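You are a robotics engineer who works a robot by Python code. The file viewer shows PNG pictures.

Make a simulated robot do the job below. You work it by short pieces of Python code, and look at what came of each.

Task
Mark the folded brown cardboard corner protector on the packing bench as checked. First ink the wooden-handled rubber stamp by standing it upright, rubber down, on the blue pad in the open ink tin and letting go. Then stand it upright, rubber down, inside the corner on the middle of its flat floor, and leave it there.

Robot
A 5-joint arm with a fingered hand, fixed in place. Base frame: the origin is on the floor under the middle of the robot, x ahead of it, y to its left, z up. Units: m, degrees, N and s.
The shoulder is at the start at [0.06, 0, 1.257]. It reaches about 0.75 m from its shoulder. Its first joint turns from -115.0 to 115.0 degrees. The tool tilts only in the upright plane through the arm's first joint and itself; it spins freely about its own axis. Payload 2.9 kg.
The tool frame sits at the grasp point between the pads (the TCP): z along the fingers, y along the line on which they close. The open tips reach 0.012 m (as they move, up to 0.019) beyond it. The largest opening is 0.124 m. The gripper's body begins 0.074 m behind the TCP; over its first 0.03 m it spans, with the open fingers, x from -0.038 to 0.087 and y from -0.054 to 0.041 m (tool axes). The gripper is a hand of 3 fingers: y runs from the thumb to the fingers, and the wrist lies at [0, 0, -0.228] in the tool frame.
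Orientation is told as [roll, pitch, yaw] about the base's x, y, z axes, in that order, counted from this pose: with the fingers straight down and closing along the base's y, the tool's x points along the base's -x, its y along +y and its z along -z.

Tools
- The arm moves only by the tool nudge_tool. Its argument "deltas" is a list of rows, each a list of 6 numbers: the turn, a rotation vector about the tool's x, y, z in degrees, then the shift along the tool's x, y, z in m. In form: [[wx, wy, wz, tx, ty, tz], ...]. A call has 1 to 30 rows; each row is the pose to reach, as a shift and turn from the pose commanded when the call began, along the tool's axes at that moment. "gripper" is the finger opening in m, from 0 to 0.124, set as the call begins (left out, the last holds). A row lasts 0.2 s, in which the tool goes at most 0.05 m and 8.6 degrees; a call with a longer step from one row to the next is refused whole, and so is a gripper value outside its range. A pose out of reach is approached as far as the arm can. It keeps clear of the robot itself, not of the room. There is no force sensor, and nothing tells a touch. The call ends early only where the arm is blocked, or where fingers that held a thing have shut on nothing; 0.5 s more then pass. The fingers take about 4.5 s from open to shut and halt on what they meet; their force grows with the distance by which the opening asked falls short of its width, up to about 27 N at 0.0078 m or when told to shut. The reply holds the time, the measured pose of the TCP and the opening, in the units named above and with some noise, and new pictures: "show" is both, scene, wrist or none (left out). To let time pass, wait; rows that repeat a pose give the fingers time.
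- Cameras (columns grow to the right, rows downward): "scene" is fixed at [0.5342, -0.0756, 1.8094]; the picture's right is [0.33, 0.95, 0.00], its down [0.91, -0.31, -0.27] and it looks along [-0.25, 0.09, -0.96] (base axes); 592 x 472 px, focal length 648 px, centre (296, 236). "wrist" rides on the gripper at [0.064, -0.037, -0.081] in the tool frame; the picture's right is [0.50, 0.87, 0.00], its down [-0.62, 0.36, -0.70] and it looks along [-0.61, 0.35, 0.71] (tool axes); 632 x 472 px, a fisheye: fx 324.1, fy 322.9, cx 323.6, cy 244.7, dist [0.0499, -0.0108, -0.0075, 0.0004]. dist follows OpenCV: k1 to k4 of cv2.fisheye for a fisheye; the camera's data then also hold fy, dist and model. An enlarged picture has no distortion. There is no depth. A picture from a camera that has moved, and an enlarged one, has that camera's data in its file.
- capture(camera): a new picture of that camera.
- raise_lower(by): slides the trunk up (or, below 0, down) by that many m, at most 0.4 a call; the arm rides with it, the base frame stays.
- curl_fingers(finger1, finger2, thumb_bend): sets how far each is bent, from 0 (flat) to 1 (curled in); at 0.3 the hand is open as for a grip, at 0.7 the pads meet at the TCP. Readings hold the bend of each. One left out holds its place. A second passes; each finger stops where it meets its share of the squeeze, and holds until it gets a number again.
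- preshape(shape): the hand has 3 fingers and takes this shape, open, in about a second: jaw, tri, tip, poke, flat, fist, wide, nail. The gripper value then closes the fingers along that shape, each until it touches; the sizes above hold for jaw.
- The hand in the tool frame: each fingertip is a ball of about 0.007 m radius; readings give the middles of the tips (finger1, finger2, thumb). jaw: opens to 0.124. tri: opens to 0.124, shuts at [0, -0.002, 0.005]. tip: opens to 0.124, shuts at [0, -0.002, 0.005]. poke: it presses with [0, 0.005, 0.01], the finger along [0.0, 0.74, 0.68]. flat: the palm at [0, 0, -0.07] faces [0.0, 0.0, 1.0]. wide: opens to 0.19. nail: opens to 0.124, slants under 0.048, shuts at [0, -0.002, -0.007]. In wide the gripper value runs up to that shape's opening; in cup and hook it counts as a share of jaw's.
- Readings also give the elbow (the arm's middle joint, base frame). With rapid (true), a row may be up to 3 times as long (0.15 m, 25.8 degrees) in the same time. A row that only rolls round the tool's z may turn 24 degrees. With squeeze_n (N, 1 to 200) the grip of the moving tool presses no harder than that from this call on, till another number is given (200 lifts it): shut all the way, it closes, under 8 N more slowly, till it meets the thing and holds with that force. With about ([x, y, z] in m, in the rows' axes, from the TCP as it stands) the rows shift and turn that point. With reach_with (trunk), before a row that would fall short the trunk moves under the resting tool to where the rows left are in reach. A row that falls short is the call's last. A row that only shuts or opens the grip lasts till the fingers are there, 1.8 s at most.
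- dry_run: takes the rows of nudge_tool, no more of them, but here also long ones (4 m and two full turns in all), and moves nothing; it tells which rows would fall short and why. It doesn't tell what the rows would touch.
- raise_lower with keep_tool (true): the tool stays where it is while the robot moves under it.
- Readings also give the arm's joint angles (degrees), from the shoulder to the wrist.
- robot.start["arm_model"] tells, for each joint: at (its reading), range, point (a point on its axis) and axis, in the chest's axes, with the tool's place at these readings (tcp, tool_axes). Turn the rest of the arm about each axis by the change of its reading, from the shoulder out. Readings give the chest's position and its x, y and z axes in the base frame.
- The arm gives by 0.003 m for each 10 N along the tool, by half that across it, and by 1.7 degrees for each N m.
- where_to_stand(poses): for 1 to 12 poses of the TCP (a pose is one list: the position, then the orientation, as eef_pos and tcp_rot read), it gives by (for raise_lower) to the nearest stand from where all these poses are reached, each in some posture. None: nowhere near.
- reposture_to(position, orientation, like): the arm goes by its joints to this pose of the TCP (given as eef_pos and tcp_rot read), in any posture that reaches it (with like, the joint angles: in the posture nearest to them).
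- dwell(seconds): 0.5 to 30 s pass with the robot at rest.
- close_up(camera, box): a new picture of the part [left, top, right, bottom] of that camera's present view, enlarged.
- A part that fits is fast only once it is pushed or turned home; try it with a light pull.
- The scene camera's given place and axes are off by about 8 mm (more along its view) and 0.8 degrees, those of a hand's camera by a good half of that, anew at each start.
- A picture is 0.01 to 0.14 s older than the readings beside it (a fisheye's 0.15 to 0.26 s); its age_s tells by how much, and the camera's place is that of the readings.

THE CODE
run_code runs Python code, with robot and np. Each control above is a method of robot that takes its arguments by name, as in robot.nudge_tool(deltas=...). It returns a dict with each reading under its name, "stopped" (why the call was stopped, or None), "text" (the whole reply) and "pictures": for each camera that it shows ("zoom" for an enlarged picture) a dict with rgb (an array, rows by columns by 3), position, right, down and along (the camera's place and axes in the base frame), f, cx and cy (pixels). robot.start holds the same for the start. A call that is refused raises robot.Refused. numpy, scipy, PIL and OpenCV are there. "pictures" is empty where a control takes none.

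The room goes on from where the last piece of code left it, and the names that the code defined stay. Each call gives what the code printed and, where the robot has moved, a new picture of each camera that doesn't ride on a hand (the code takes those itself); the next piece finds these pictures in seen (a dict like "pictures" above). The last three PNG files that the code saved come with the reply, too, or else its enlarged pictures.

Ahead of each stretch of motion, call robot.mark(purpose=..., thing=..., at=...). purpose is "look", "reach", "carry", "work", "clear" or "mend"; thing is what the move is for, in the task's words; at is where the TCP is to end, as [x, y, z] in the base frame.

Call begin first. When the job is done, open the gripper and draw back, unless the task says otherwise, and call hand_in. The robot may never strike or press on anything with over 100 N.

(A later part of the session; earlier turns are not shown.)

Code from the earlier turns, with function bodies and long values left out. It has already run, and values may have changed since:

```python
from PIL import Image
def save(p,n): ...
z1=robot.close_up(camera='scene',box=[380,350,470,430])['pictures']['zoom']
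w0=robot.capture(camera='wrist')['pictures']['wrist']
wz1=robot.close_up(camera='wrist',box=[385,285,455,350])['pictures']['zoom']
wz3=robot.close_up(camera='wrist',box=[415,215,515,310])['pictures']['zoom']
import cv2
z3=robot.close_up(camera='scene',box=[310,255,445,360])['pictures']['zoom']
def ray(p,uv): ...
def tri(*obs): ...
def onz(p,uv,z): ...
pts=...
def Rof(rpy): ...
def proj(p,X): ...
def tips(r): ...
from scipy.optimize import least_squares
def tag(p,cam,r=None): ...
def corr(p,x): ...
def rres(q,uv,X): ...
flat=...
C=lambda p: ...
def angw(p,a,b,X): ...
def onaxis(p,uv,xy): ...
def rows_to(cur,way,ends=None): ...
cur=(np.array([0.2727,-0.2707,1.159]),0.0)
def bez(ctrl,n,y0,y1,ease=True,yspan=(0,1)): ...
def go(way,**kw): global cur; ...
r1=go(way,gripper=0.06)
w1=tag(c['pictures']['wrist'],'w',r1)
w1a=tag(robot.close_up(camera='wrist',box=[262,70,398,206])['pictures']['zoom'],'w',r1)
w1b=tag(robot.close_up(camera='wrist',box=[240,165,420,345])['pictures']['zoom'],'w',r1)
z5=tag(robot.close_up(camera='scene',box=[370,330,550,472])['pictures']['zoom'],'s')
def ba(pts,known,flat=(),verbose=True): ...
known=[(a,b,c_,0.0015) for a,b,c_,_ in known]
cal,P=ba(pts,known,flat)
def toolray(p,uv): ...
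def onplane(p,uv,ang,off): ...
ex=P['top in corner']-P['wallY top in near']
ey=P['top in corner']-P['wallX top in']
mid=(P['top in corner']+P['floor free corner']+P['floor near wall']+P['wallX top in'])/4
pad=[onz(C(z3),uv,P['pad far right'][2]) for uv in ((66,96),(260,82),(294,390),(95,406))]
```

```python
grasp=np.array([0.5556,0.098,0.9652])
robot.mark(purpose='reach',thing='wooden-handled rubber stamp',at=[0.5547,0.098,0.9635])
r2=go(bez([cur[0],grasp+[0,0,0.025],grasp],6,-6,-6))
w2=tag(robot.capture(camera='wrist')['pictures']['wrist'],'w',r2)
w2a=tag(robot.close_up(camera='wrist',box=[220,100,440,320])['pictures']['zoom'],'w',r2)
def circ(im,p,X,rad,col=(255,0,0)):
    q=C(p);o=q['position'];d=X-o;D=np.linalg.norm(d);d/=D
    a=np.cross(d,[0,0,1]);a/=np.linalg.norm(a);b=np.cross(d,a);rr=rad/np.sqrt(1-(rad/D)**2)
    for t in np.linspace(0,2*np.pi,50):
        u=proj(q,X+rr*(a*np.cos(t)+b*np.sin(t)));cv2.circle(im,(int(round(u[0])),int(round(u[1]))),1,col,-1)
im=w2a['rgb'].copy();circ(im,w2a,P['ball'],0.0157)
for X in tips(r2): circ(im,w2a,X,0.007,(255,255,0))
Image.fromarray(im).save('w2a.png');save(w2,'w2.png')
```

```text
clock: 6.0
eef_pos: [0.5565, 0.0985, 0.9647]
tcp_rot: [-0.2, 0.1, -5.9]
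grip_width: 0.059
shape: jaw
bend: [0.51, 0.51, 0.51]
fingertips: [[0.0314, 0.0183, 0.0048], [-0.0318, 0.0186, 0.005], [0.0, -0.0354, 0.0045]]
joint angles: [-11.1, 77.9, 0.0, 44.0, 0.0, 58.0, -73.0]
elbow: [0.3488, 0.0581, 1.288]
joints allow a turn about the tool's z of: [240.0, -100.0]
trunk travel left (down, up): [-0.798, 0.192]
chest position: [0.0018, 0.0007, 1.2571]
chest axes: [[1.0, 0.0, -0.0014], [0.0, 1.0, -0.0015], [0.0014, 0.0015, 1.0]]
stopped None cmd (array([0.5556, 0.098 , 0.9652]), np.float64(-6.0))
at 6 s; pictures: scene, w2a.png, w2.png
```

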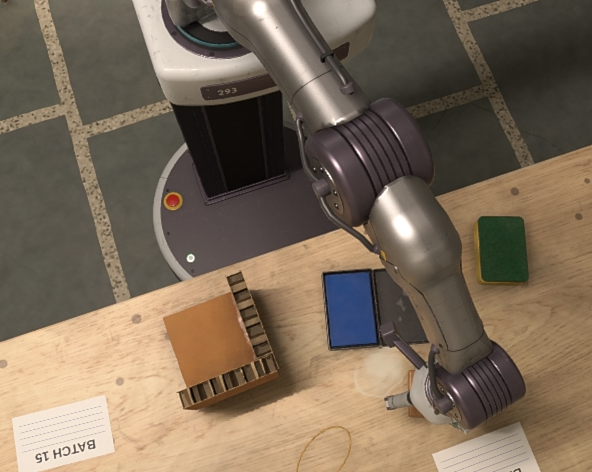

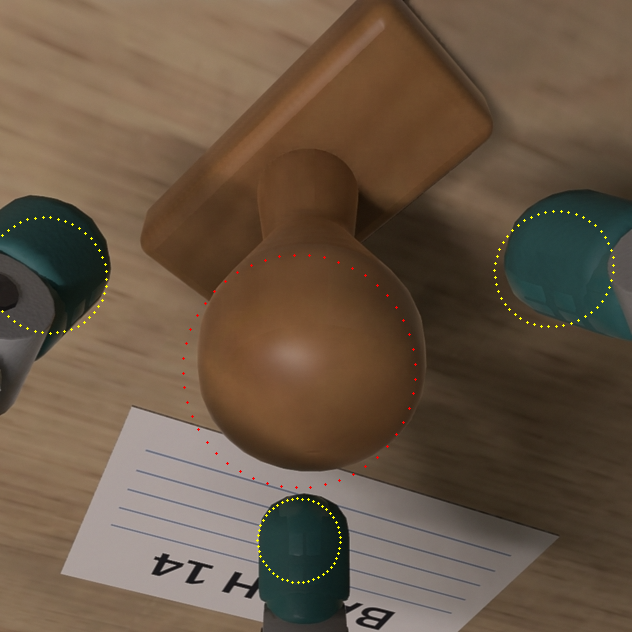

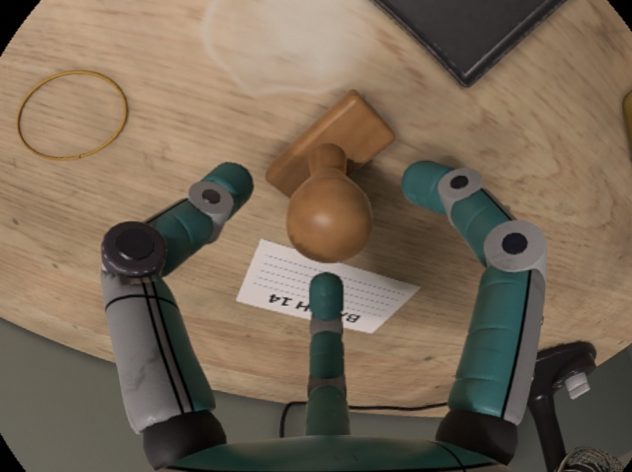

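```python
def sphere(p,uvs,rad=0.0157):
    D=np.array([ray(C(p),uv)[1] for uv in uvs]);n=np.linalg.lstsq(D,np.ones(len(D)),rcond=None)[0]
    ca=1/np.linalg.norm(n);n*=ca;X=C(p)['position']+n*rad/np.sqrt(1-ca*ca);return X,proj(C(p),X)
X,uv=sphere(w2a,[(198,360),(426,360),(312,471),(230,436),(394,436)]);print(X,uv)
X1,uv1=sphere(w1a,[(181,475),(445,475),(313,614),(220,575),(407,574)]);print(X1,uv1)
pts['ball']=((z1,(306,250)),(wz1,(333,430)),(w1a,tuple(uv1)),(w2a,tuple(uv)))
pts['c14a']+=((w2a,(132,406)),);pts['c14b']+=((w2a,(559,536)),);pts['l1']+=((w2a,(145,451)),);pts['l1e']+=((w2a,(511,555)),)
pts['c14d']=((w1b,(36,343)),(w2a,(61,574)));flat[0].append('c14d')
pts['lid']+=((w2,(467,83)),)
cal,P=ba(pts,known,flat)
print(w2a['R'].T@(P['ball']-w2a['T']), P['ball']-w2a['T'])
print('ball dia',angw(z1,(231,250),(382,250),P['ball']),angw(w1a,(181,481),(445,481),P['ball']),angw(w2a,(198,360),(426,360),P['ball']))
```

```text
[0.554  0.0997 0.9574] [311.8729 357.7389]
[0.5551 0.098  0.9605] [312.9015 481.4079]
cost 26.49458104386012 scene [-0.0018  0.0017 -0.0024] [ 0.3836  0.3489 -0.0379] wrist [ 0.0019 -0.003  -0.0017] [-0.2863  0.0643  0.0831] views [ 0.0348 -0.1469  0.0009  0.2883  0.2054 -0.0364  1.1911  0.6209  1.0293
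 -0.2893  1.4189 -0.6249 -1.1624 -0.5752 -1.0855 -0.2327 -1.5718  0.7292]
ball [0.5541 0.0988 0.959 ] [0.0011 0.001  0.0014] [0.4, 0.5, 0.7, 0.3]
floor free corner [ 0.3444 -0.1978  0.9221] [0.0011 0.001  0.0015] [0.6, 0.4]
floor near wall [ 0.3401 -0.0977  0.9224] [0.001  0.001  0.0015] [0.9, 0.7]
wallY top in near [ 0.3407 -0.0961  1.0174] [0.0009 0.0009 0.0012] [0.4, 0.3]
wallY top out near [ 0.3392 -0.0764  1.0174] [0.0009 0.001  0.0012] [0.3, 0.2]
wallX top in [ 0.4556 -0.1931  1.0175] [0.001  0.0009 0.0012] [0.3, 0.3]
wallX top out [ 0.4757 -0.1919  1.0172] [0.001  0.0009 0.0012] [0.3, 0.3]
top out corner [ 0.47   -0.0706  1.0173] [0.001  0.0009 0.0012] [0.6, 0.6]
top in corner [ 0.4501 -0.0916  1.0175] [0.001  0.0009 0.0012] [0.4, 0.3]
knot1 [ 0.329  -0.2364  0.8995] [0.0012 0.0012 0.0015] [0.1, 0.5]
knot2 [ 0.4044 -0.2802  0.8994] [0.0016 0.0015 0.0015] [0.3, 0.3]
card1 [ 0.4169 -0.3032  0.8995] [0.0017 0.0015 0.0015] [1.2, 0.8]
card2 [ 0.405  -0.4285  0.8995] [0.0018 0.0017 0.0015] [0.6, 0.5]
pad far right [0.4711 0.069  0.9119] [0.0011 0.0011 0.0014] [0.0, 0.0]
pad near right [0.3758 0.0938 0.9119] [0.0011 0.0011 0.0014] [0.6, 0.6]
c14a [0.6318 0.0875 0.8993] [0.0013 0.001  0.0015] [0.2, 0.3, 0.3, 0.4]
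c14b [0.632  0.2142 0.8994] [0.0014 0.0014 0.0015] [0.3, 0.1, 0.4]
c14c [0.7077 0.2148 0.8994] [0.0017 0.0015 0.0016] [0.0, 0.0]
l1 [0.6452 0.0949 0.8995] [0.0013 0.001  0.0015] [0.3, 0.2, 0.3, 0.2]
l1e [0.6452 0.2067 0.8994] [0.0014 0.0013 0.0015] [0.2, 0.2, 0.3]
l5e [0.679  0.2073 0.8994] [0.0016 0.0014 0.0016] [0.1, 0.1]
lid [0.4943 0.1418 0.9051] [0.0011 0.0011 0.0016] [1.4, 1.0, 0.4, 0.7]
c14d [0.7076 0.0875 0.8994] [0.0018 0.0011 0.0015] [0.2, 0.2]
[0.0024 0.0001 0.0057] [-0.0024  0.0003 -0.0057]
ball dia 0.03198499352980083 0.03164371685305198 0.03111687169042624
at 6 s; pictures: none, as the robot has not moved
```

```python
grasp=cur[0]+[-0.0022,0.0005,-0.003]
robot.mark(purpose='reach',thing='wooden-handled rubber stamp',at=[float(v) for v in grasp])
r3=go([(grasp,-6),(grasp,-6)],gripper=0.0,squeeze_n=10)
w3=tag(robot.capture(camera='wrist')['pictures']['wrist'],'w',r3)
w3a=tag(robot.close_up(camera='wrist',box=[220,70,440,290])['pictures']['zoom'],'w',r3)
save(w3,'w3.png');save(w3a,'w3a.png')
```

```text
clock: 6.9
eef_pos: [0.5532, 0.098, 0.9634]
tcp_rot: [-0.2, 0.1, -5.9]
grip_width: 0.0368
shape: jaw
bend: [0.58, 0.58, 0.58]
fingertips: [[0.0215, 0.0136, 0.0058], [-0.0224, 0.0133, 0.0045], [0.0006, -0.0253, 0.0056]]
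joint angles: [-11.2, 77.5, 0.0, 45.7, 0.0, 56.7, -72.9]
elbow: [0.3468, 0.0588, 1.2883]
joints allow a turn about the tool's z of: [240.0, -100.0]
trunk travel left (down, up): [-0.798, 0.192]
chest position: [0.0018, 0.0007, 1.2571]
chest axes: [[1.0, 0.0, -0.0013], [0.0, 1.0, -0.0015], [0.0013, 0.0015, 1.0]]
stopped None cmd (array([0.5534, 0.0985, 0.9622]), -6)
at 7 s; pictures: scene, w3.png, w3a.png
```

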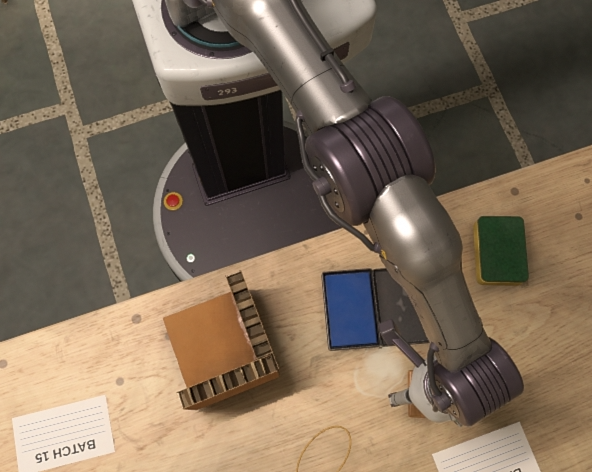

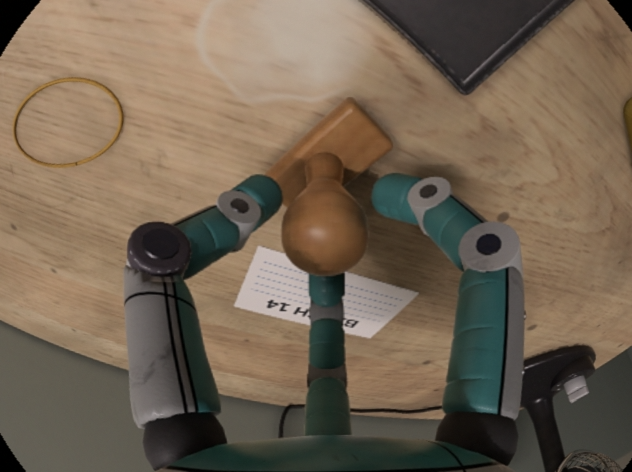

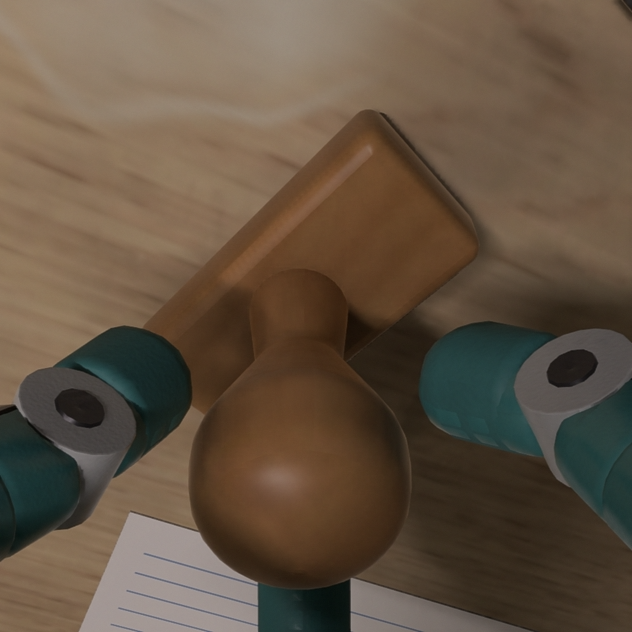

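```python
c=robot.capture(camera='wrist');print({k:v for k,v in c.items() if k!='pictures'})
w4=tag(c['pictures']['wrist'],'w',r3)
w4a=tag(robot.close_up(camera='wrist',box=[220,70,440,290])['pictures']['zoom'],'w',r3)
print(w3['position'],w4['position'],w4a['position'])
save(w4,'w4.png');save(w4a,'w4a.png')
```

```text
{'stopped': None, 'text': 'taken', 'taken': ''}
[0.4871 0.0685 1.0426] [0.4871 0.0685 1.0426] [0.4871 0.0685 1.0426]
at 7 s; pictures: w4.png, w4a.png
```

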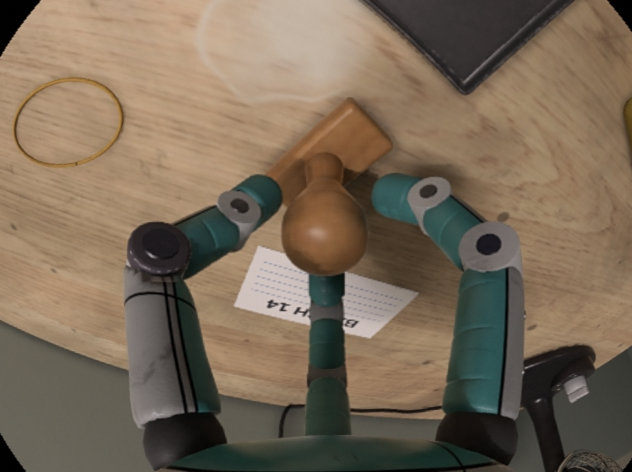

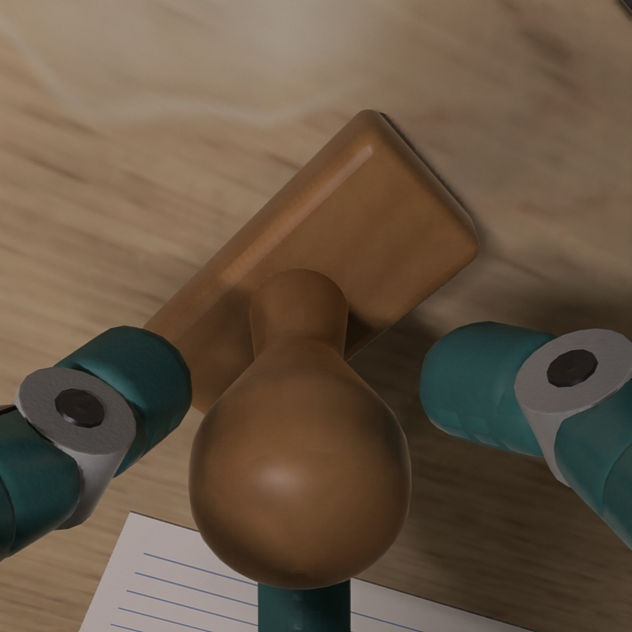

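```python
r4=robot.dwell(seconds=0.6);print(r4['text'])
w4=tag(robot.capture(camera='wrist')['pictures']['wrist'],'w',r4)
w4a=tag(robot.close_up(camera='wrist',box=[220,70,440,290])['pictures']['zoom'],'w',r4)
print(w4['position'])
save(w4,'w4.png');save(w4a,'w4a.png')
```

```text
clock: 7.7
eef_pos: [0.5533, 0.098, 0.9631]
tcp_rot: [-0.2, 0.1, -6.0]
grip_width: 0.0264
shape: jaw
bend: [0.63, 0.62, 0.61]
fingertips: [[0.0159, 0.0089, 0.0046], [-0.0165, 0.0104, 0.0044], [0.0009, -0.0195, 0.0038]]
joint angles: [-11.2, 77.5, 0.0, 45.7, 0.0, 56.7, -72.9]
elbow: [0.3468, 0.0588, 1.2883]
trunk travel left (down, up): [-0.798, 0.192]
chest position: [0.0019, 0.0008, 1.257]
chest axes: [[1.0, 0.0, -0.0014], [0.0, 1.0, -0.0016], [0.0014, 0.0016, 1.0]]
[0.4872 0.0686 1.0424]
at 8 s; pictures: scene, w4.png, w4a.png
```

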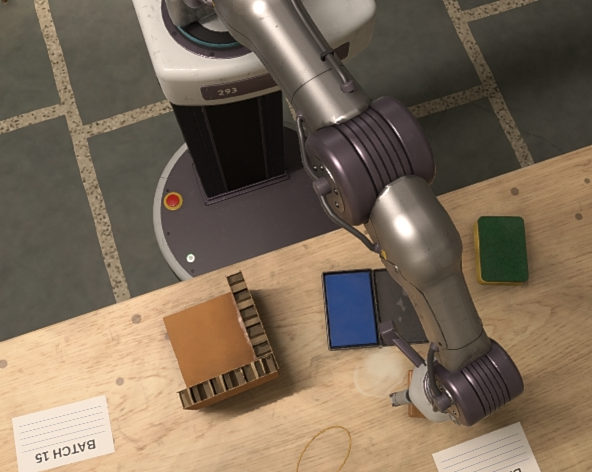

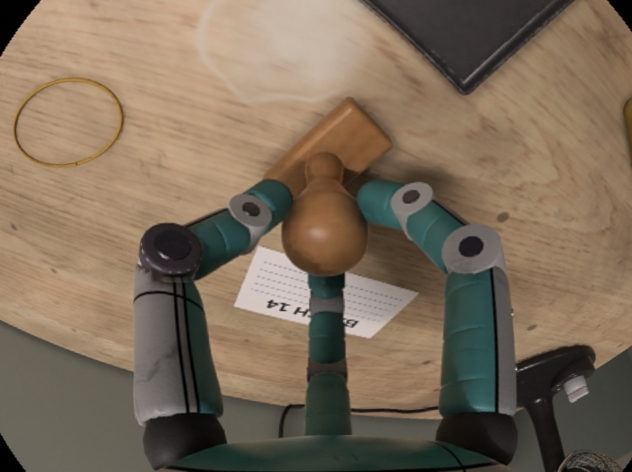

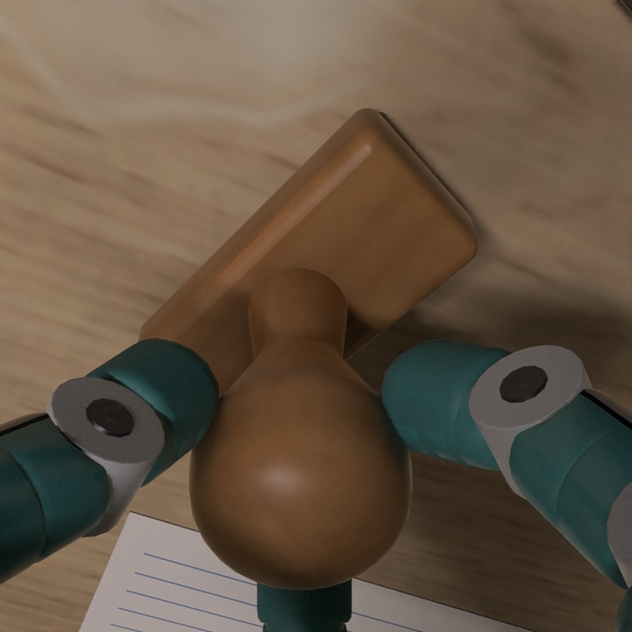

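```python
pad=[onz(C(z3),uv,P['pad far right'][2]) for uv in ((66,96),(260,82),(294,390),(95,406))];pc=np.mean(pad,0);print(pc)
robot.mark(purpose='carry',thing='rubber stamp, to the blue pad in the ink tin',at=[float(pc[0]),float(pc[1]),0.9755])
e=np.array([pc[0],pc[1],0.988])
r5=go(bez([cur[0],[*cur[0][:2],1.03],[*e[:2],1.035],e],13,-6,0.7,yspan=(0.15,0.9)))
w5=tag(robot.capture(camera='wrist')['pictures']['wrist'],'w',r5)
w5a=tag(robot.close_up(camera='wrist',box=[220,70,440,290])['pictures']['zoom'],'w',r5)
w5b=tag(robot.close_up(camera='wrist',box=[180,30,500,300])['pictures']['zoom'],'w',r5)
save(w5,'w5.png');save(w5a,'w5a.png');save(w5b,'w5b.png')
```

```text
[0.4153 0.0512 0.9119]
clock: 10.9
eef_pos: [0.4135, 0.0499, 0.9879]
tcp_rot: [-0.1, 0.2, 0.7]
grip_width: 0.0267
shape: jaw
bend: [0.63, 0.62, 0.61]
fingertips: [[0.0159, 0.0089, 0.0046], [-0.0157, 0.0093, 0.0053], [0.0003, -0.0193, 0.0042]]
joint angles: [-8.0, 50.7, 0.0, 108.9, 0.0, 20.6, -82.6]
elbow: [0.3045, 0.0343, 1.4146]
joints allow a turn about the tool's z of: [250.0, -90.0]
trunk travel left (down, up): [-0.798, 0.192]
chest position: [0.0013, 0.0005, 1.2571]
chest axes: [[1.0, 0.0, -0.0009], [0.0, 1.0, -0.0013], [0.0009, 0.0013, 1.0]]
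stopped None cmd (array([0.4153, 0.0512, 0.988 ]), np.float64(0.7000000000000002))
at 11 s; pictures: scene, w5.png, w5a.png, w5b.png
```

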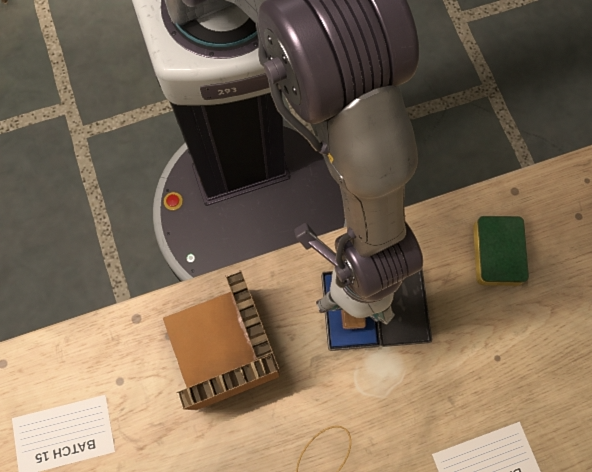

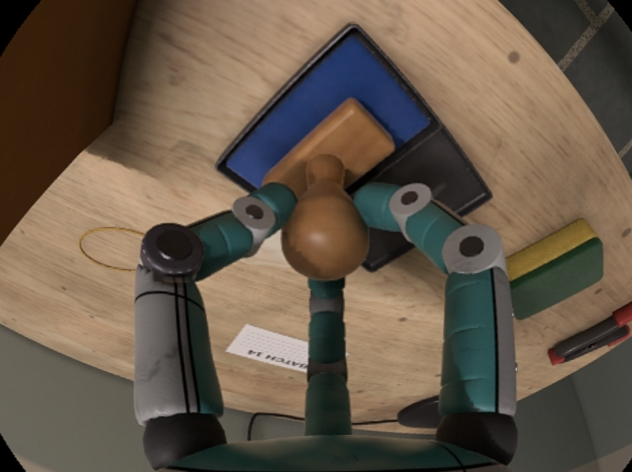

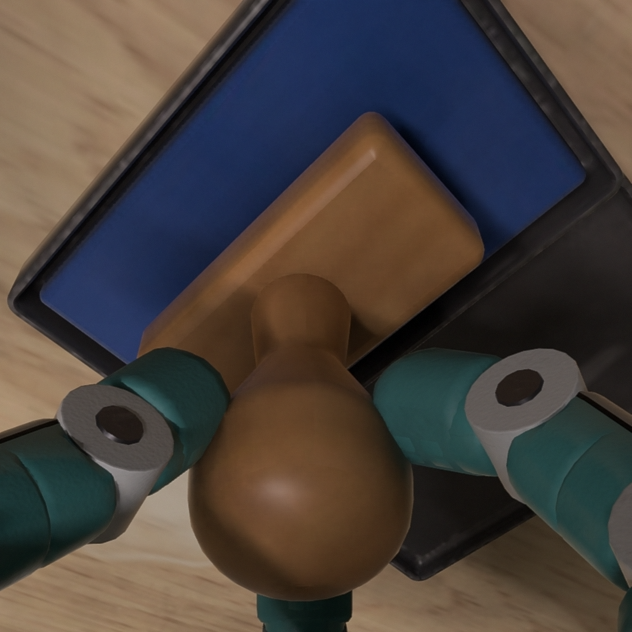

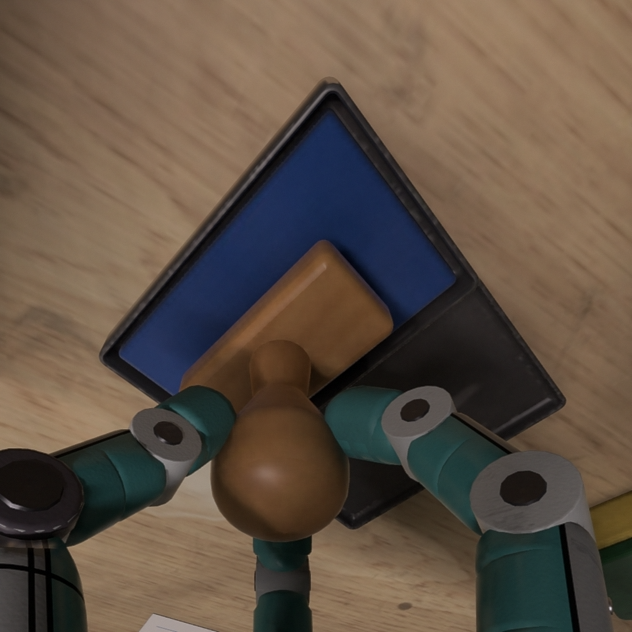

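```python
pts['pad near right']=((z3,(260,82)),(wz3,(436,267)),(w5b,(457,278)))
pts['pad near left']=((z3,(66,96)),(w5b,(330,107)))
pts['pad far left']=((z3,(95,406)),(w5b,(117,354)))
pts['lid']+=((w5b,(354,526)),)
flat[3]+=['pad near left','pad far left']
cal,P=ba(pts,known,flat)
def intool(p,X): return p['R'].T@(X-p['T'])
X4,_=sphere(w4a,[(190,485),(411,485),(300,590),(222,558),(379,558)]);print(X4,intool(w4a,X4))
X5,_=sphere(w5a,[(188,493),(413,493),(300,601),(221,568),(380,568)]);print(X5,intool(w5a,X5))
# block pose from its corners
def blockpts(p,uvs,h):
    out=[]
    for uv in uvs:
        o,d=toolray(p,uv);out.append(o+d*(h-o[2])/d[2])
    return np.array(out)
A=blockpts(w4a,[(370,147),(478,250),(140,333),(368,108)],0.0445);print(A,np.linalg.norm(A[1]-A[2]))
for h in (0.0445,0.0435,0.0425):
    B=blockpts(w5a,[(375,152),(485,256),(138,345),(373,112)],h);print(h,B-A,np.linalg.norm(B[1]-B[2]))
```

```text
cost 29.149241036346517 scene [-0.0008  0.0016 -0.0022] [ 0.3937  0.424  -0.0406] wrist [ 0.0021 -0.0031 -0.0019] [-0.254   0.0691  0.1016] views [ 0.1975 -0.0892  0.0806  0.2631  0.2444 -0.3254 -0.4617 -0.4851 -0.3001
  0.2848 -0.5473  0.6805  1.2975  0.8483  1.0845 -0.4244  1.6652 -0.8168
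 -0.9634 -0.3787 -0.927  -0.3309 -1.3058  0.5447]
ball [0.554  0.0989 0.9587] [0.0011 0.0009 0.0014] [0.3, 0.5, 0.7, 0.2]
floor free corner [ 0.3442 -0.1979  0.9218] [0.001  0.001  0.0014] [0.5, 0.4]
floor near wall [ 0.3399 -0.0977  0.9221] [0.001  0.001  0.0014] [0.9, 0.7]
wallY top in near [ 0.3406 -0.096   1.0172] [0.0009 0.0009 0.0012] [0.4, 0.2]
wallY top out near [ 0.339  -0.0763  1.0172] [0.0009 0.0009 0.0012] [0.3, 0.2]
wallX top in [ 0.4556 -0.1931  1.0173] [0.001  0.0009 0.0012] [0.3, 0.3]
wallX top out [ 0.4757 -0.1918  1.017 ] [0.001  0.0009 0.0012] [0.3, 0.3]
top out corner [ 0.47   -0.0705  1.017 ] [0.001  0.0009 0.0012] [0.6, 0.6]
top in corner [ 0.4501 -0.0915  1.0172] [0.001  0.0009 0.0012] [0.4, 0.3]
knot1 [ 0.3287 -0.2364  0.8992] [0.0012 0.0012 0.0015] [0.2, 0.7]
knot2 [ 0.4043 -0.2803  0.8992] [0.0016 0.0015 0.0015] [0.5, 0.4]
card1 [ 0.4167 -0.3033  0.8992] [0.0016 0.0015 0.0015] [1.0, 0.7]
card2 [ 0.4048 -0.4287  0.8992] [0.0017 0.0017 0.0015] [0.8, 0.6]
pad far right [0.4709 0.0692 0.9115] [0.0011 0.001  0.0014] [0.1, 0.1]
pad near right [0.3753 0.0939 0.9115] [0.001  0.0011 0.0014] [0.6, 0.6, 0.6]
c14a [0.6317 0.0875 0.8991] [0.0012 0.001  0.0015] [0.3, 0.3, 0.2, 0.4]
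c14b [0.6319 0.2144 0.8991] [0.0014 0.0014 0.0015] [0.3, 0.1, 0.4]
c14c [0.7076 0.2149 0.8992] [0.0017 0.0015 0.0015] [0.1, 0.1]
l1 [0.6451 0.0949 0.8993] [0.0013 0.001  0.0015] [0.2, 0.2, 0.2, 0.2]
l1e [0.6451 0.2068 0.8992] [0.0014 0.0013 0.0015] [0.2, 0.2, 0.3]
l5e [0.6789 0.2075 0.8992] [0.0016 0.0014 0.0015] [0.0, 0.0]
lid [0.4941 0.1421 0.9045] [0.0011 0.0011 0.0015] [1.5, 1.1, 0.4, 0.8, 0.4]
c14d [0.7076 0.0875 0.8992] [0.0017 0.0011 0.0015] [0.2, 0.2]
pad near left [0.3591 0.0338 0.9115] [0.001  0.001  0.0014] [0.2, 0.2]
pad far left [0.4552 0.009  0.9114] [0.001  0.001  0.0014] [0.4, 0.5]
[0.557  0.0986 0.9579] [-0.0037  0.001   0.0052]
[0.4149 0.0519 0.9864] [-0.0015  0.002   0.0015]
[[ 0.029  -0.0055  0.0445]
 [ 0.024   0.019   0.0445]
 [-0.0183 -0.0231  0.0445]
 [ 0.0335 -0.0089  0.0445]] 0.05974214186688467
0.0445 [[ 0.0012  0.0027  0.    ]
 [ 0.0011  0.0036  0.    ]
 [-0.0015  0.002   0.    ]
 [ 0.0014  0.0026  0.    ]] 0.06276069596959977
0.0435 [[ 0.0015  0.0025 -0.001 ]
 [ 0.0015  0.0032 -0.001 ]
 [-0.0008  0.0019 -0.001 ]
 [ 0.0017  0.0023 -0.001 ]] 0.06226641750091355
0.0425 [[ 0.0018  0.0022 -0.002 ]
 [ 0.0018  0.0027 -0.002 ]
 [-0.0002  0.0018 -0.002 ]
 [ 0.0019  0.0021 -0.002 ]] 0.06177213903222733
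at 11 s; pictures: none, as the robot has not moved
```

```python
e=np.array([0.4158,0.0512,0.9722])
robot.mark(purpose='carry',thing='rubber stamp, onto the blue pad in the ink tin',at=[float(v) for v in e])
r6=go(bez([cur[0],e],4,0.7,0.7))
w6a=tag(robot.close_up(camera='wrist',box=[220,70,440,290])['pictures']['zoom'],'w',r6)
z6=tag(robot.close_up(camera='scene',box=[300,260,420,360])['pictures']['zoom'],'s')
save(w6a,'w6a.png');save(z6,'z6.png')
```

```text
clock: 12.2
eef_pos: [0.4161, 0.0514, 0.9745]
tcp_rot: [-0.1, 0.1, 0.7]
grip_width: 0.0267
shape: jaw
bend: [0.63, 0.62, 0.61]
fingertips: [[0.0149, 0.009, 0.0036], [-0.016, 0.0088, 0.0051], [0.0003, -0.0193, 0.0042]]
joint angles: [-8.0, 53.3, 0.0, 108.1, 0.0, 18.7, -82.7]
elbow: [0.314, 0.0373, 1.405]
joints allow a turn about the tool's z of: [250.0, -90.0]
trunk travel left (down, up): [-0.798, 0.192]
chest position: [0.0004, 0.0012, 1.2574]
chest axes: [[1.0, 0.0, -0.0006], [0.0, 1.0, -0.0014], [0.0006, 0.0014, 1.0]]
stopped None cmd (array([0.4158, 0.0512, 0.9722]), np.float64(0.7))
at 12 s; pictures: scene, w6a.png, z6.png
```

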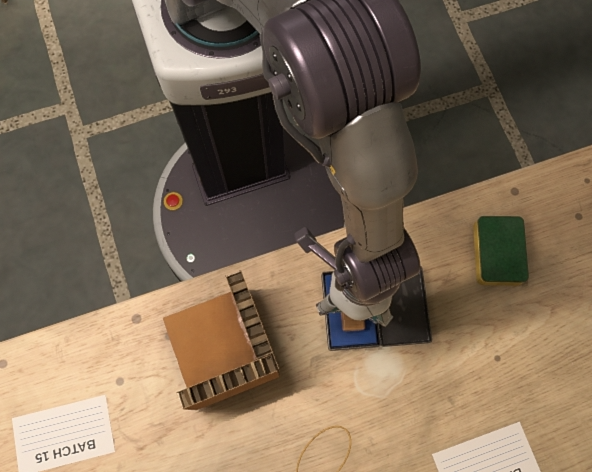

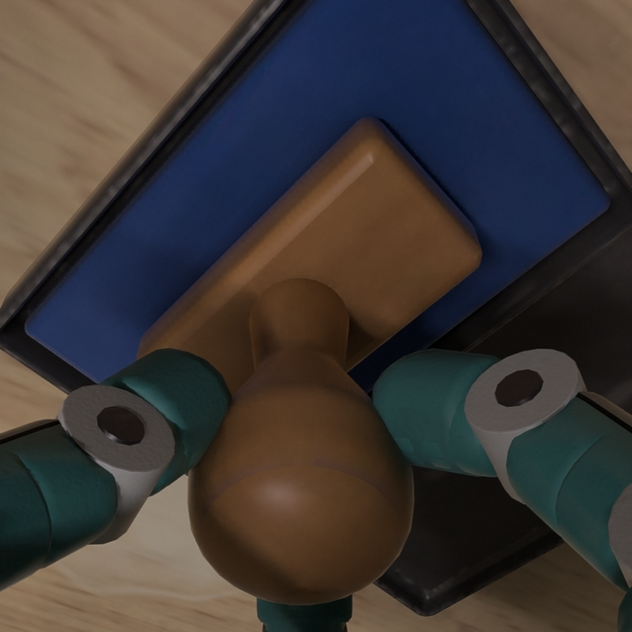

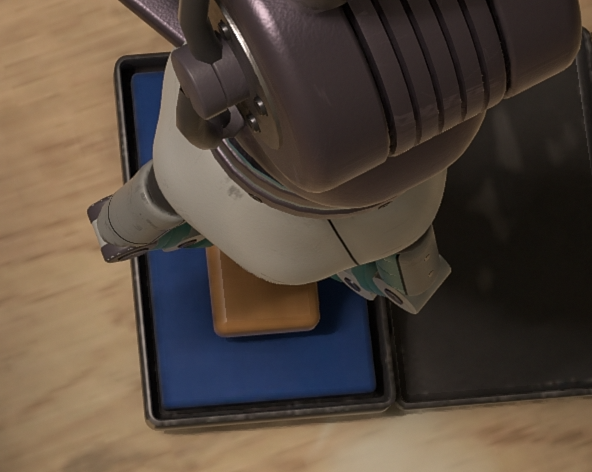

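```python
robot.mark(purpose='clear',thing='rubber stamp, let go on the blue pad',at=[float(v) for v in cur[0]])
r7=robot.nudge_tool(deltas=[[0,0,0,0,0,0]],gripper=0.075);print(r7['text'])
r7=robot.dwell(seconds=1.5);print(r7['text'])
w7=tag(robot.capture(camera='wrist')['pictures']['wrist'],'w',r7)
w7a=tag(robot.close_up(camera='wrist',box=[220,70,440,290])['pictures']['zoom'],'w',r7)
z7=tag(robot.close_up(camera='scene',box=[300,260,420,360])['pictures']['zoom'],'s')
save(w7,'w7.png');save(w7a,'w7a.png');save(z7,'z7.png')
```

```text
clock: 13.4
eef_pos: [0.4158, 0.0509, 0.9734]
tcp_rot: [-0.1, 0.1, 0.7]
grip_width: 0.0738
shape: jaw
bend: [0.46, 0.46, 0.46]
fingertips: [[0.0375, 0.0215, 0.0057], [-0.038, 0.0219, 0.0049], [0.0002, -0.0437, 0.0044]]
joint angles: [-8.0, 53.4, 0.0, 108.0, 0.0, 18.7, -82.7]
elbow: [0.3107, 0.0375, 1.4032]
joints allow a turn about the tool's z of: [250.0, -90.0]
trunk travel left (down, up): [-0.798, 0.192]
chest position: [0.0008, 0.0012, 1.2574]
chest axes: [[1.0, 0.0, -0.0009], [0.0, 1.0, -0.0013], [0.0009, 0.0013, 1.0]]
clock: 14.9
eef_pos: [0.4158, 0.0509, 0.9734]
tcp_rot: [-0.1, 0.1, 0.7]
grip_width: 0.0742
shape: jaw
bend: [0.46, 0.46, 0.46]
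fingertips: [[0.0375, 0.0215, 0.0057], [-0.038, 0.0219, 0.0049], [0.0002, -0.0437, 0.0044]]
joint angles: [-8.0, 53.4, 0.0, 108.0, 0.0, 18.7, -82.7]
elbow: [0.3107, 0.0375, 1.4032]
trunk travel left (down, up): [-0.798, 0.192]
chest position: [0.0008, 0.0012, 1.2574]
chest axes: [[1.0, 0.0, -0.0009], [0.0, 1.0, -0.0013], [0.0009, 0.0013, 1.0]]
at 15 s; pictures: scene, w7.png, w7a.png, z7.png
```

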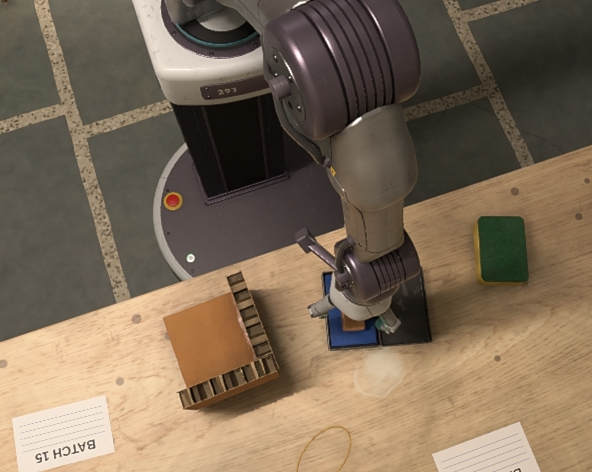

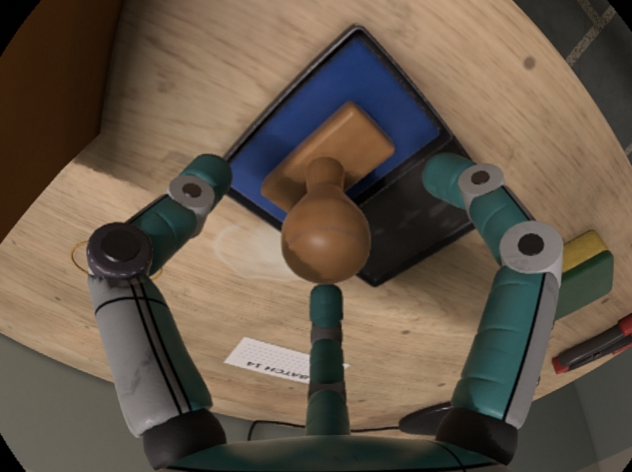

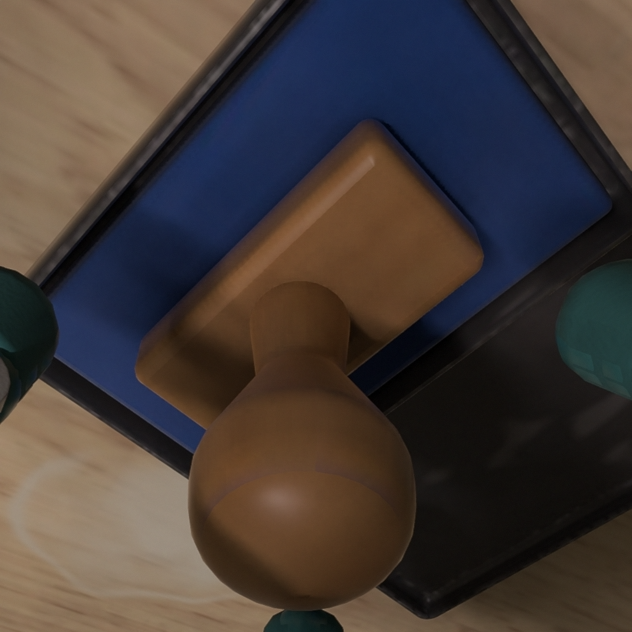

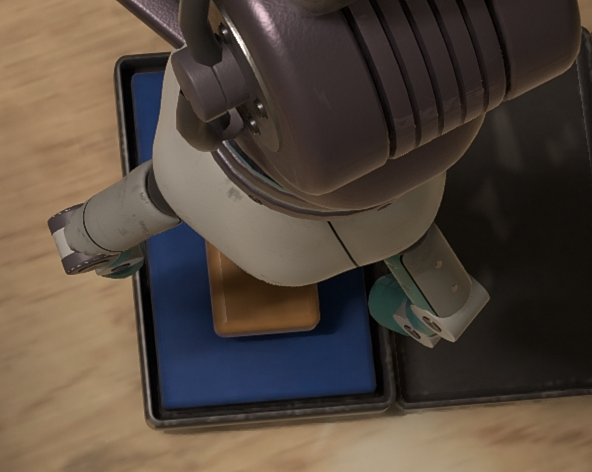

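```python
robot.mark(purpose='reach',thing='inked rubber stamp',at=[float(v) for v in cur[0]])
r8=robot.nudge_tool(deltas=[[0,0,0,0,0,0]],gripper=0.0,squeeze_n=10);print(r8['text'])
if r8['grip_width']>0.029:
    r8=robot.dwell(seconds=0.5);print(r8['text'])
w8=tag(robot.capture(camera='wrist')['pictures']['wrist'],'w',r8)
w8a=tag(robot.close_up(camera='wrist',box=[220,70,440,290])['pictures']['zoom'],'w',r8)
z8=tag(robot.close_up(camera='scene',box=[280,210,440,360])['pictures']['zoom'],'s')
save(w8,'w8.png');save(w8a,'w8a.png');save(z8,'z8.png')
mid=(P['top in corner']+P['floor free corner']+P['floor near wall']+P['wallX top in'])/4;print(mid)
```

```text
clock: 17.6
eef_pos: [0.4158, 0.0509, 0.9732]
tcp_rot: [-0.1, 0.1, 0.7]
grip_width: 0.025
shape: jaw
bend: [0.62, 0.63, 0.62]
fingertips: [[0.0166, 0.0093, 0.0036], [-0.0151, 0.009, 0.0049], [0.0007, -0.0179, 0.0034]]
joint angles: [-8.0, 53.4, 0.0, 108.0, 0.0, 18.7, -82.7]
elbow: [0.3107, 0.0375, 1.4032]
joints allow a turn about the tool's z of: [250.0, -90.0]
trunk travel left (down, up): [-0.798, 0.192]
chest position: [0.0009, 0.0012, 1.2574]
chest axes: [[1.0, 0.0, -0.0009], [0.0, 1.0, -0.0014], [0.0009, 0.0014, 1.0]]
[ 0.3974 -0.145   0.9696]
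at 18 s; pictures: scene, w8.png, w8a.png, z8.png
```

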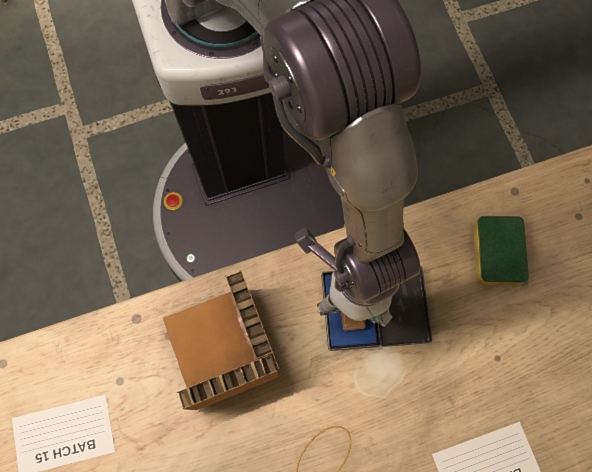

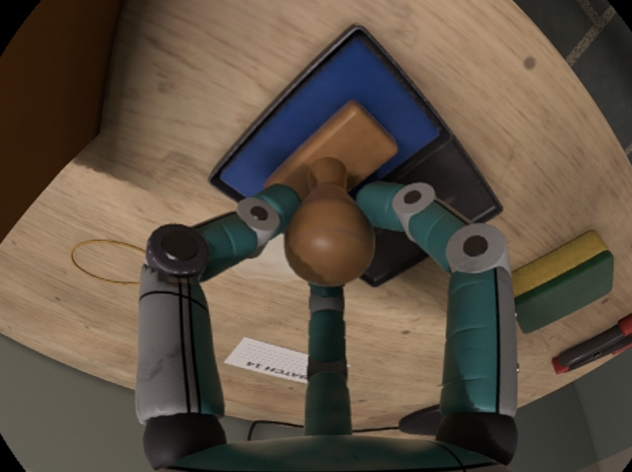

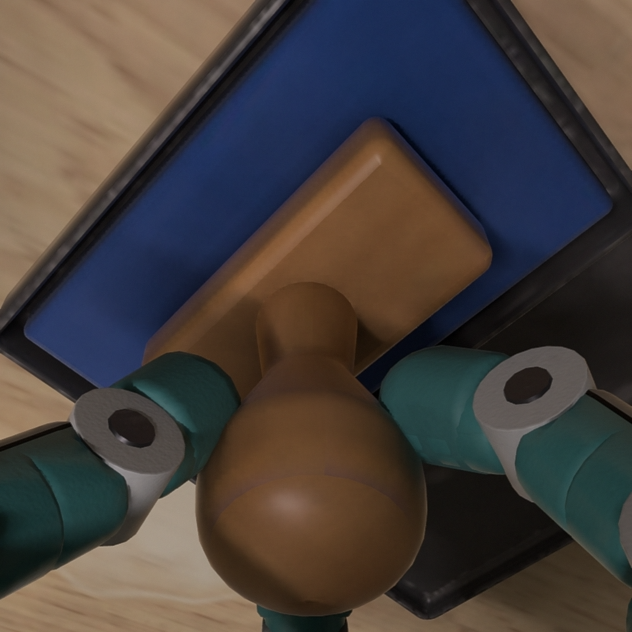

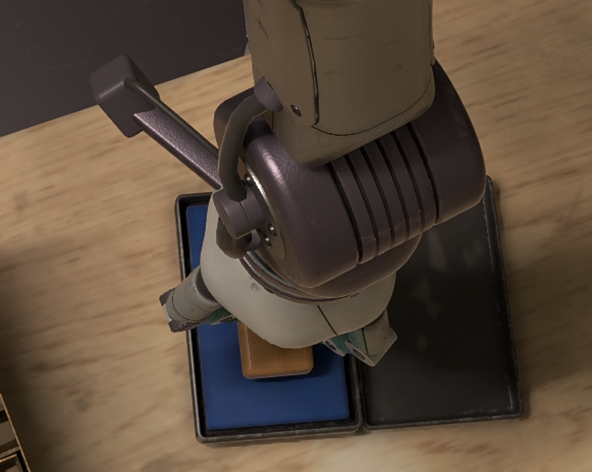

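```python
e=np.array([mid[0],mid[1],1.02])
ctrl=[cur[0],[*cur[0][:2],1.10],[0.411,0.0,1.15],[mid[0],mid[1]-0.01,1.165],[mid[0],mid[1],1.14],e]
fine=bez(ctrl,200,0.7,17.4,ease=False,yspan=(0.1,0.65))
def clear(p,y):
    a=np.radians(y-15.3);hw=0.031*abs(np.sin(a))+0.014*np.cos(a)
    dy=max(p[1]-hw-(-0.072),-0.095-(p[1]+hw),0);dz=max(p[2]-0.063-1.018,0);return np.hypot(dy,dz)
cl=min(clear(*w) for w in fine);print('clearance',cl)
way=bez(ctrl,19,0.7,17.4,yspan=(0.1,0.65));print(np.array([w[0] for w in way]))
d=robot.dry_run(deltas=rows_to(cur,way));print(d['text'])
assert cl>0.022 and 'every row is in reach' in d['text']
robot.mark(purpose='carry',thing='inked rubber stamp, to the middle of the corner protector floor',at=[float(mid[0]),float(mid[1]),0.983])
r9=go(way)
w9=tag(robot.capture(camera='wrist')['pictures']['wrist'],'w',r9)
w9a=tag(robot.close_up(camera='wrist',box=[220,70,440,290])['pictures']['zoom'],'w',r9)
z9=tag(robot.close_up(camera='scene',box=[145,255,305,425])['pictures']['zoom'],'s')
save(w9,'w9.png');save(w9a,'w9a.png');save(z9,'z9.png')
```

```text
clearance 0.033362369865169925
[[ 0.4158  0.0512  0.9754]
 [ 0.4158  0.051   0.9844]
 [ 0.4157  0.0502  0.9986]
 [ 0.4155  0.048   1.0171]
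 [ 0.415   0.043   1.039 ]
 [ 0.4142  0.0338  1.0628]
 [ 0.4128  0.0188  1.0863]
 [ 0.4109 -0.0023  1.1071]
 [ 0.4086 -0.0283  1.1233]
 [ 0.4059 -0.0574  1.1338]
 [ 0.4031 -0.0877  1.1376]
 [ 0.4004 -0.1164  1.1313]
 [ 0.3985 -0.1357  1.1119]
 [ 0.3978 -0.1429  1.0875]
 [ 0.3975 -0.1448  1.0651]
 [ 0.3975 -0.1451  1.0464]
 [ 0.3974 -0.1451  1.0322]
 [ 0.3974 -0.145   1.0232]
 [ 0.3974 -0.145   1.02  ]]
every row is in reach
fingertips at the last pose, as now bent (base frame): [[0.379, -0.141, 1.016], [0.409, -0.132, 1.015], [0.403, -0.162, 1.016]]
clock: 22.7
eef_pos: [0.3975, -0.1453, 1.0214]
tcp_rot: [0.1, 0.0, 17.4]
grip_width: 0.0195
shape: jaw
bend: [0.66, 0.68, 0.64]
fingertips: [[0.0121, 0.0072, 0.0027], [-0.0086, 0.0049, 0.003], [-0.0002, -0.0128, 0.0036]]
joint angles: [23.3, 46.2, 0.0, 107.0, 0.0, 26.7, -130.7]
elbow: [0.2756, -0.0909, 1.4358]
joints allow a turn about the tool's z of: [300.0, -40.0]
trunk travel left (down, up): [-0.798, 0.192]
chest position: [-0.0006, 0.0021, 1.2562]
chest axes: [[1.0, 0.0, -0.0008], [0.0, 1.0, -0.0004], [0.0008, 0.0004, 1.0]]
stopped None cmd (array([ 0.3974, -0.145 ,  1.02  ]), np.float64(17.4))
at 23 s; pictures: scene, w9.png, w9a.png, z9.png
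```

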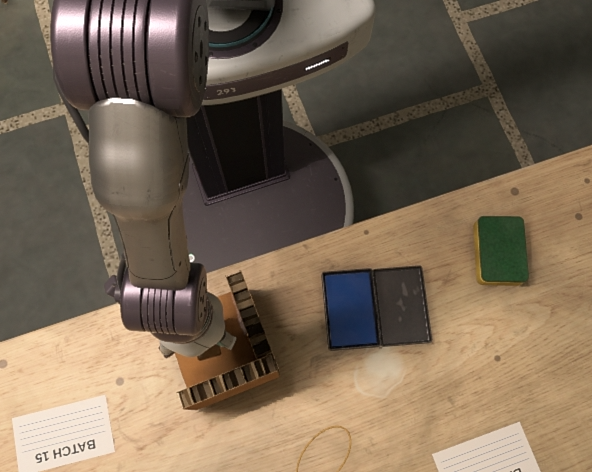

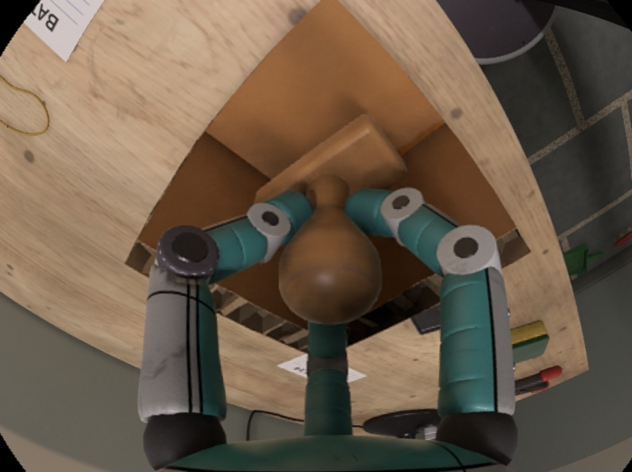

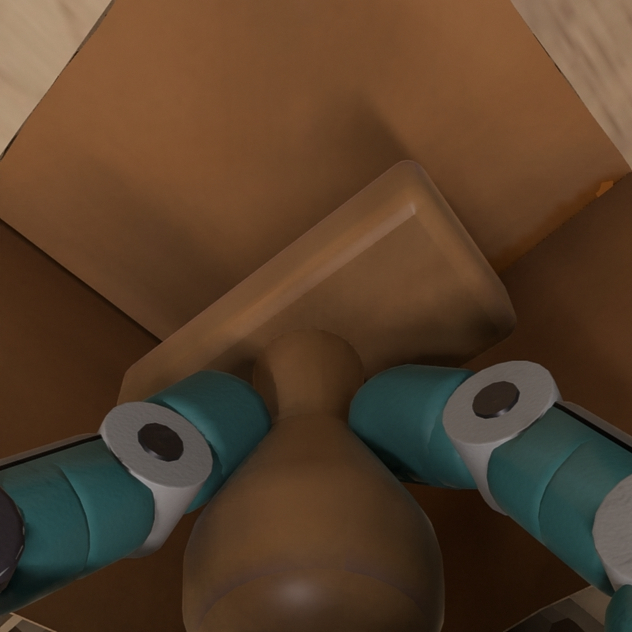

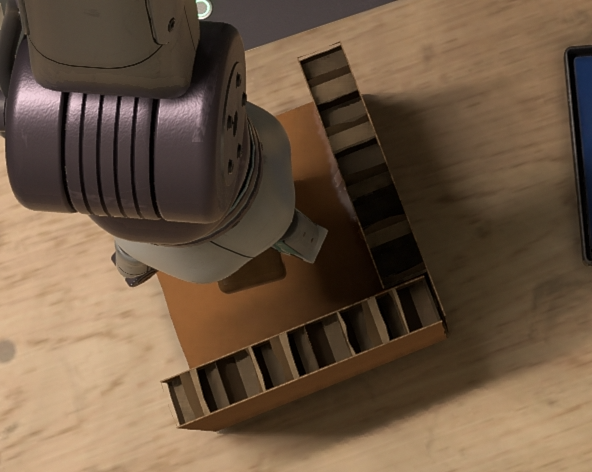

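```python
w9b=tag(robot.close_up(camera='wrist',box=[220,105,445,330])['pictures']['zoom'],'w',r9)
w9c=tag(robot.close_up(camera='wrist',box=[245,100,420,220])['pictures']['zoom'],'w',r9)
z9b=tag(robot.close_up(camera='scene',box=[170,310,260,390])['pictures']['zoom'],'s')
def bright(p,n,g=1.8): Image.fromarray(np.clip(p['rgb'].astype(float)*g,0,255).astype(np.uint8)).save(n)
bright(w9b,'w9b.png');bright(w9c,'w9c.png');bright(z9b,'z9b.png')
```

```text
at 23 s; pictures: w9b.png, w9c.png, z9b.png
```

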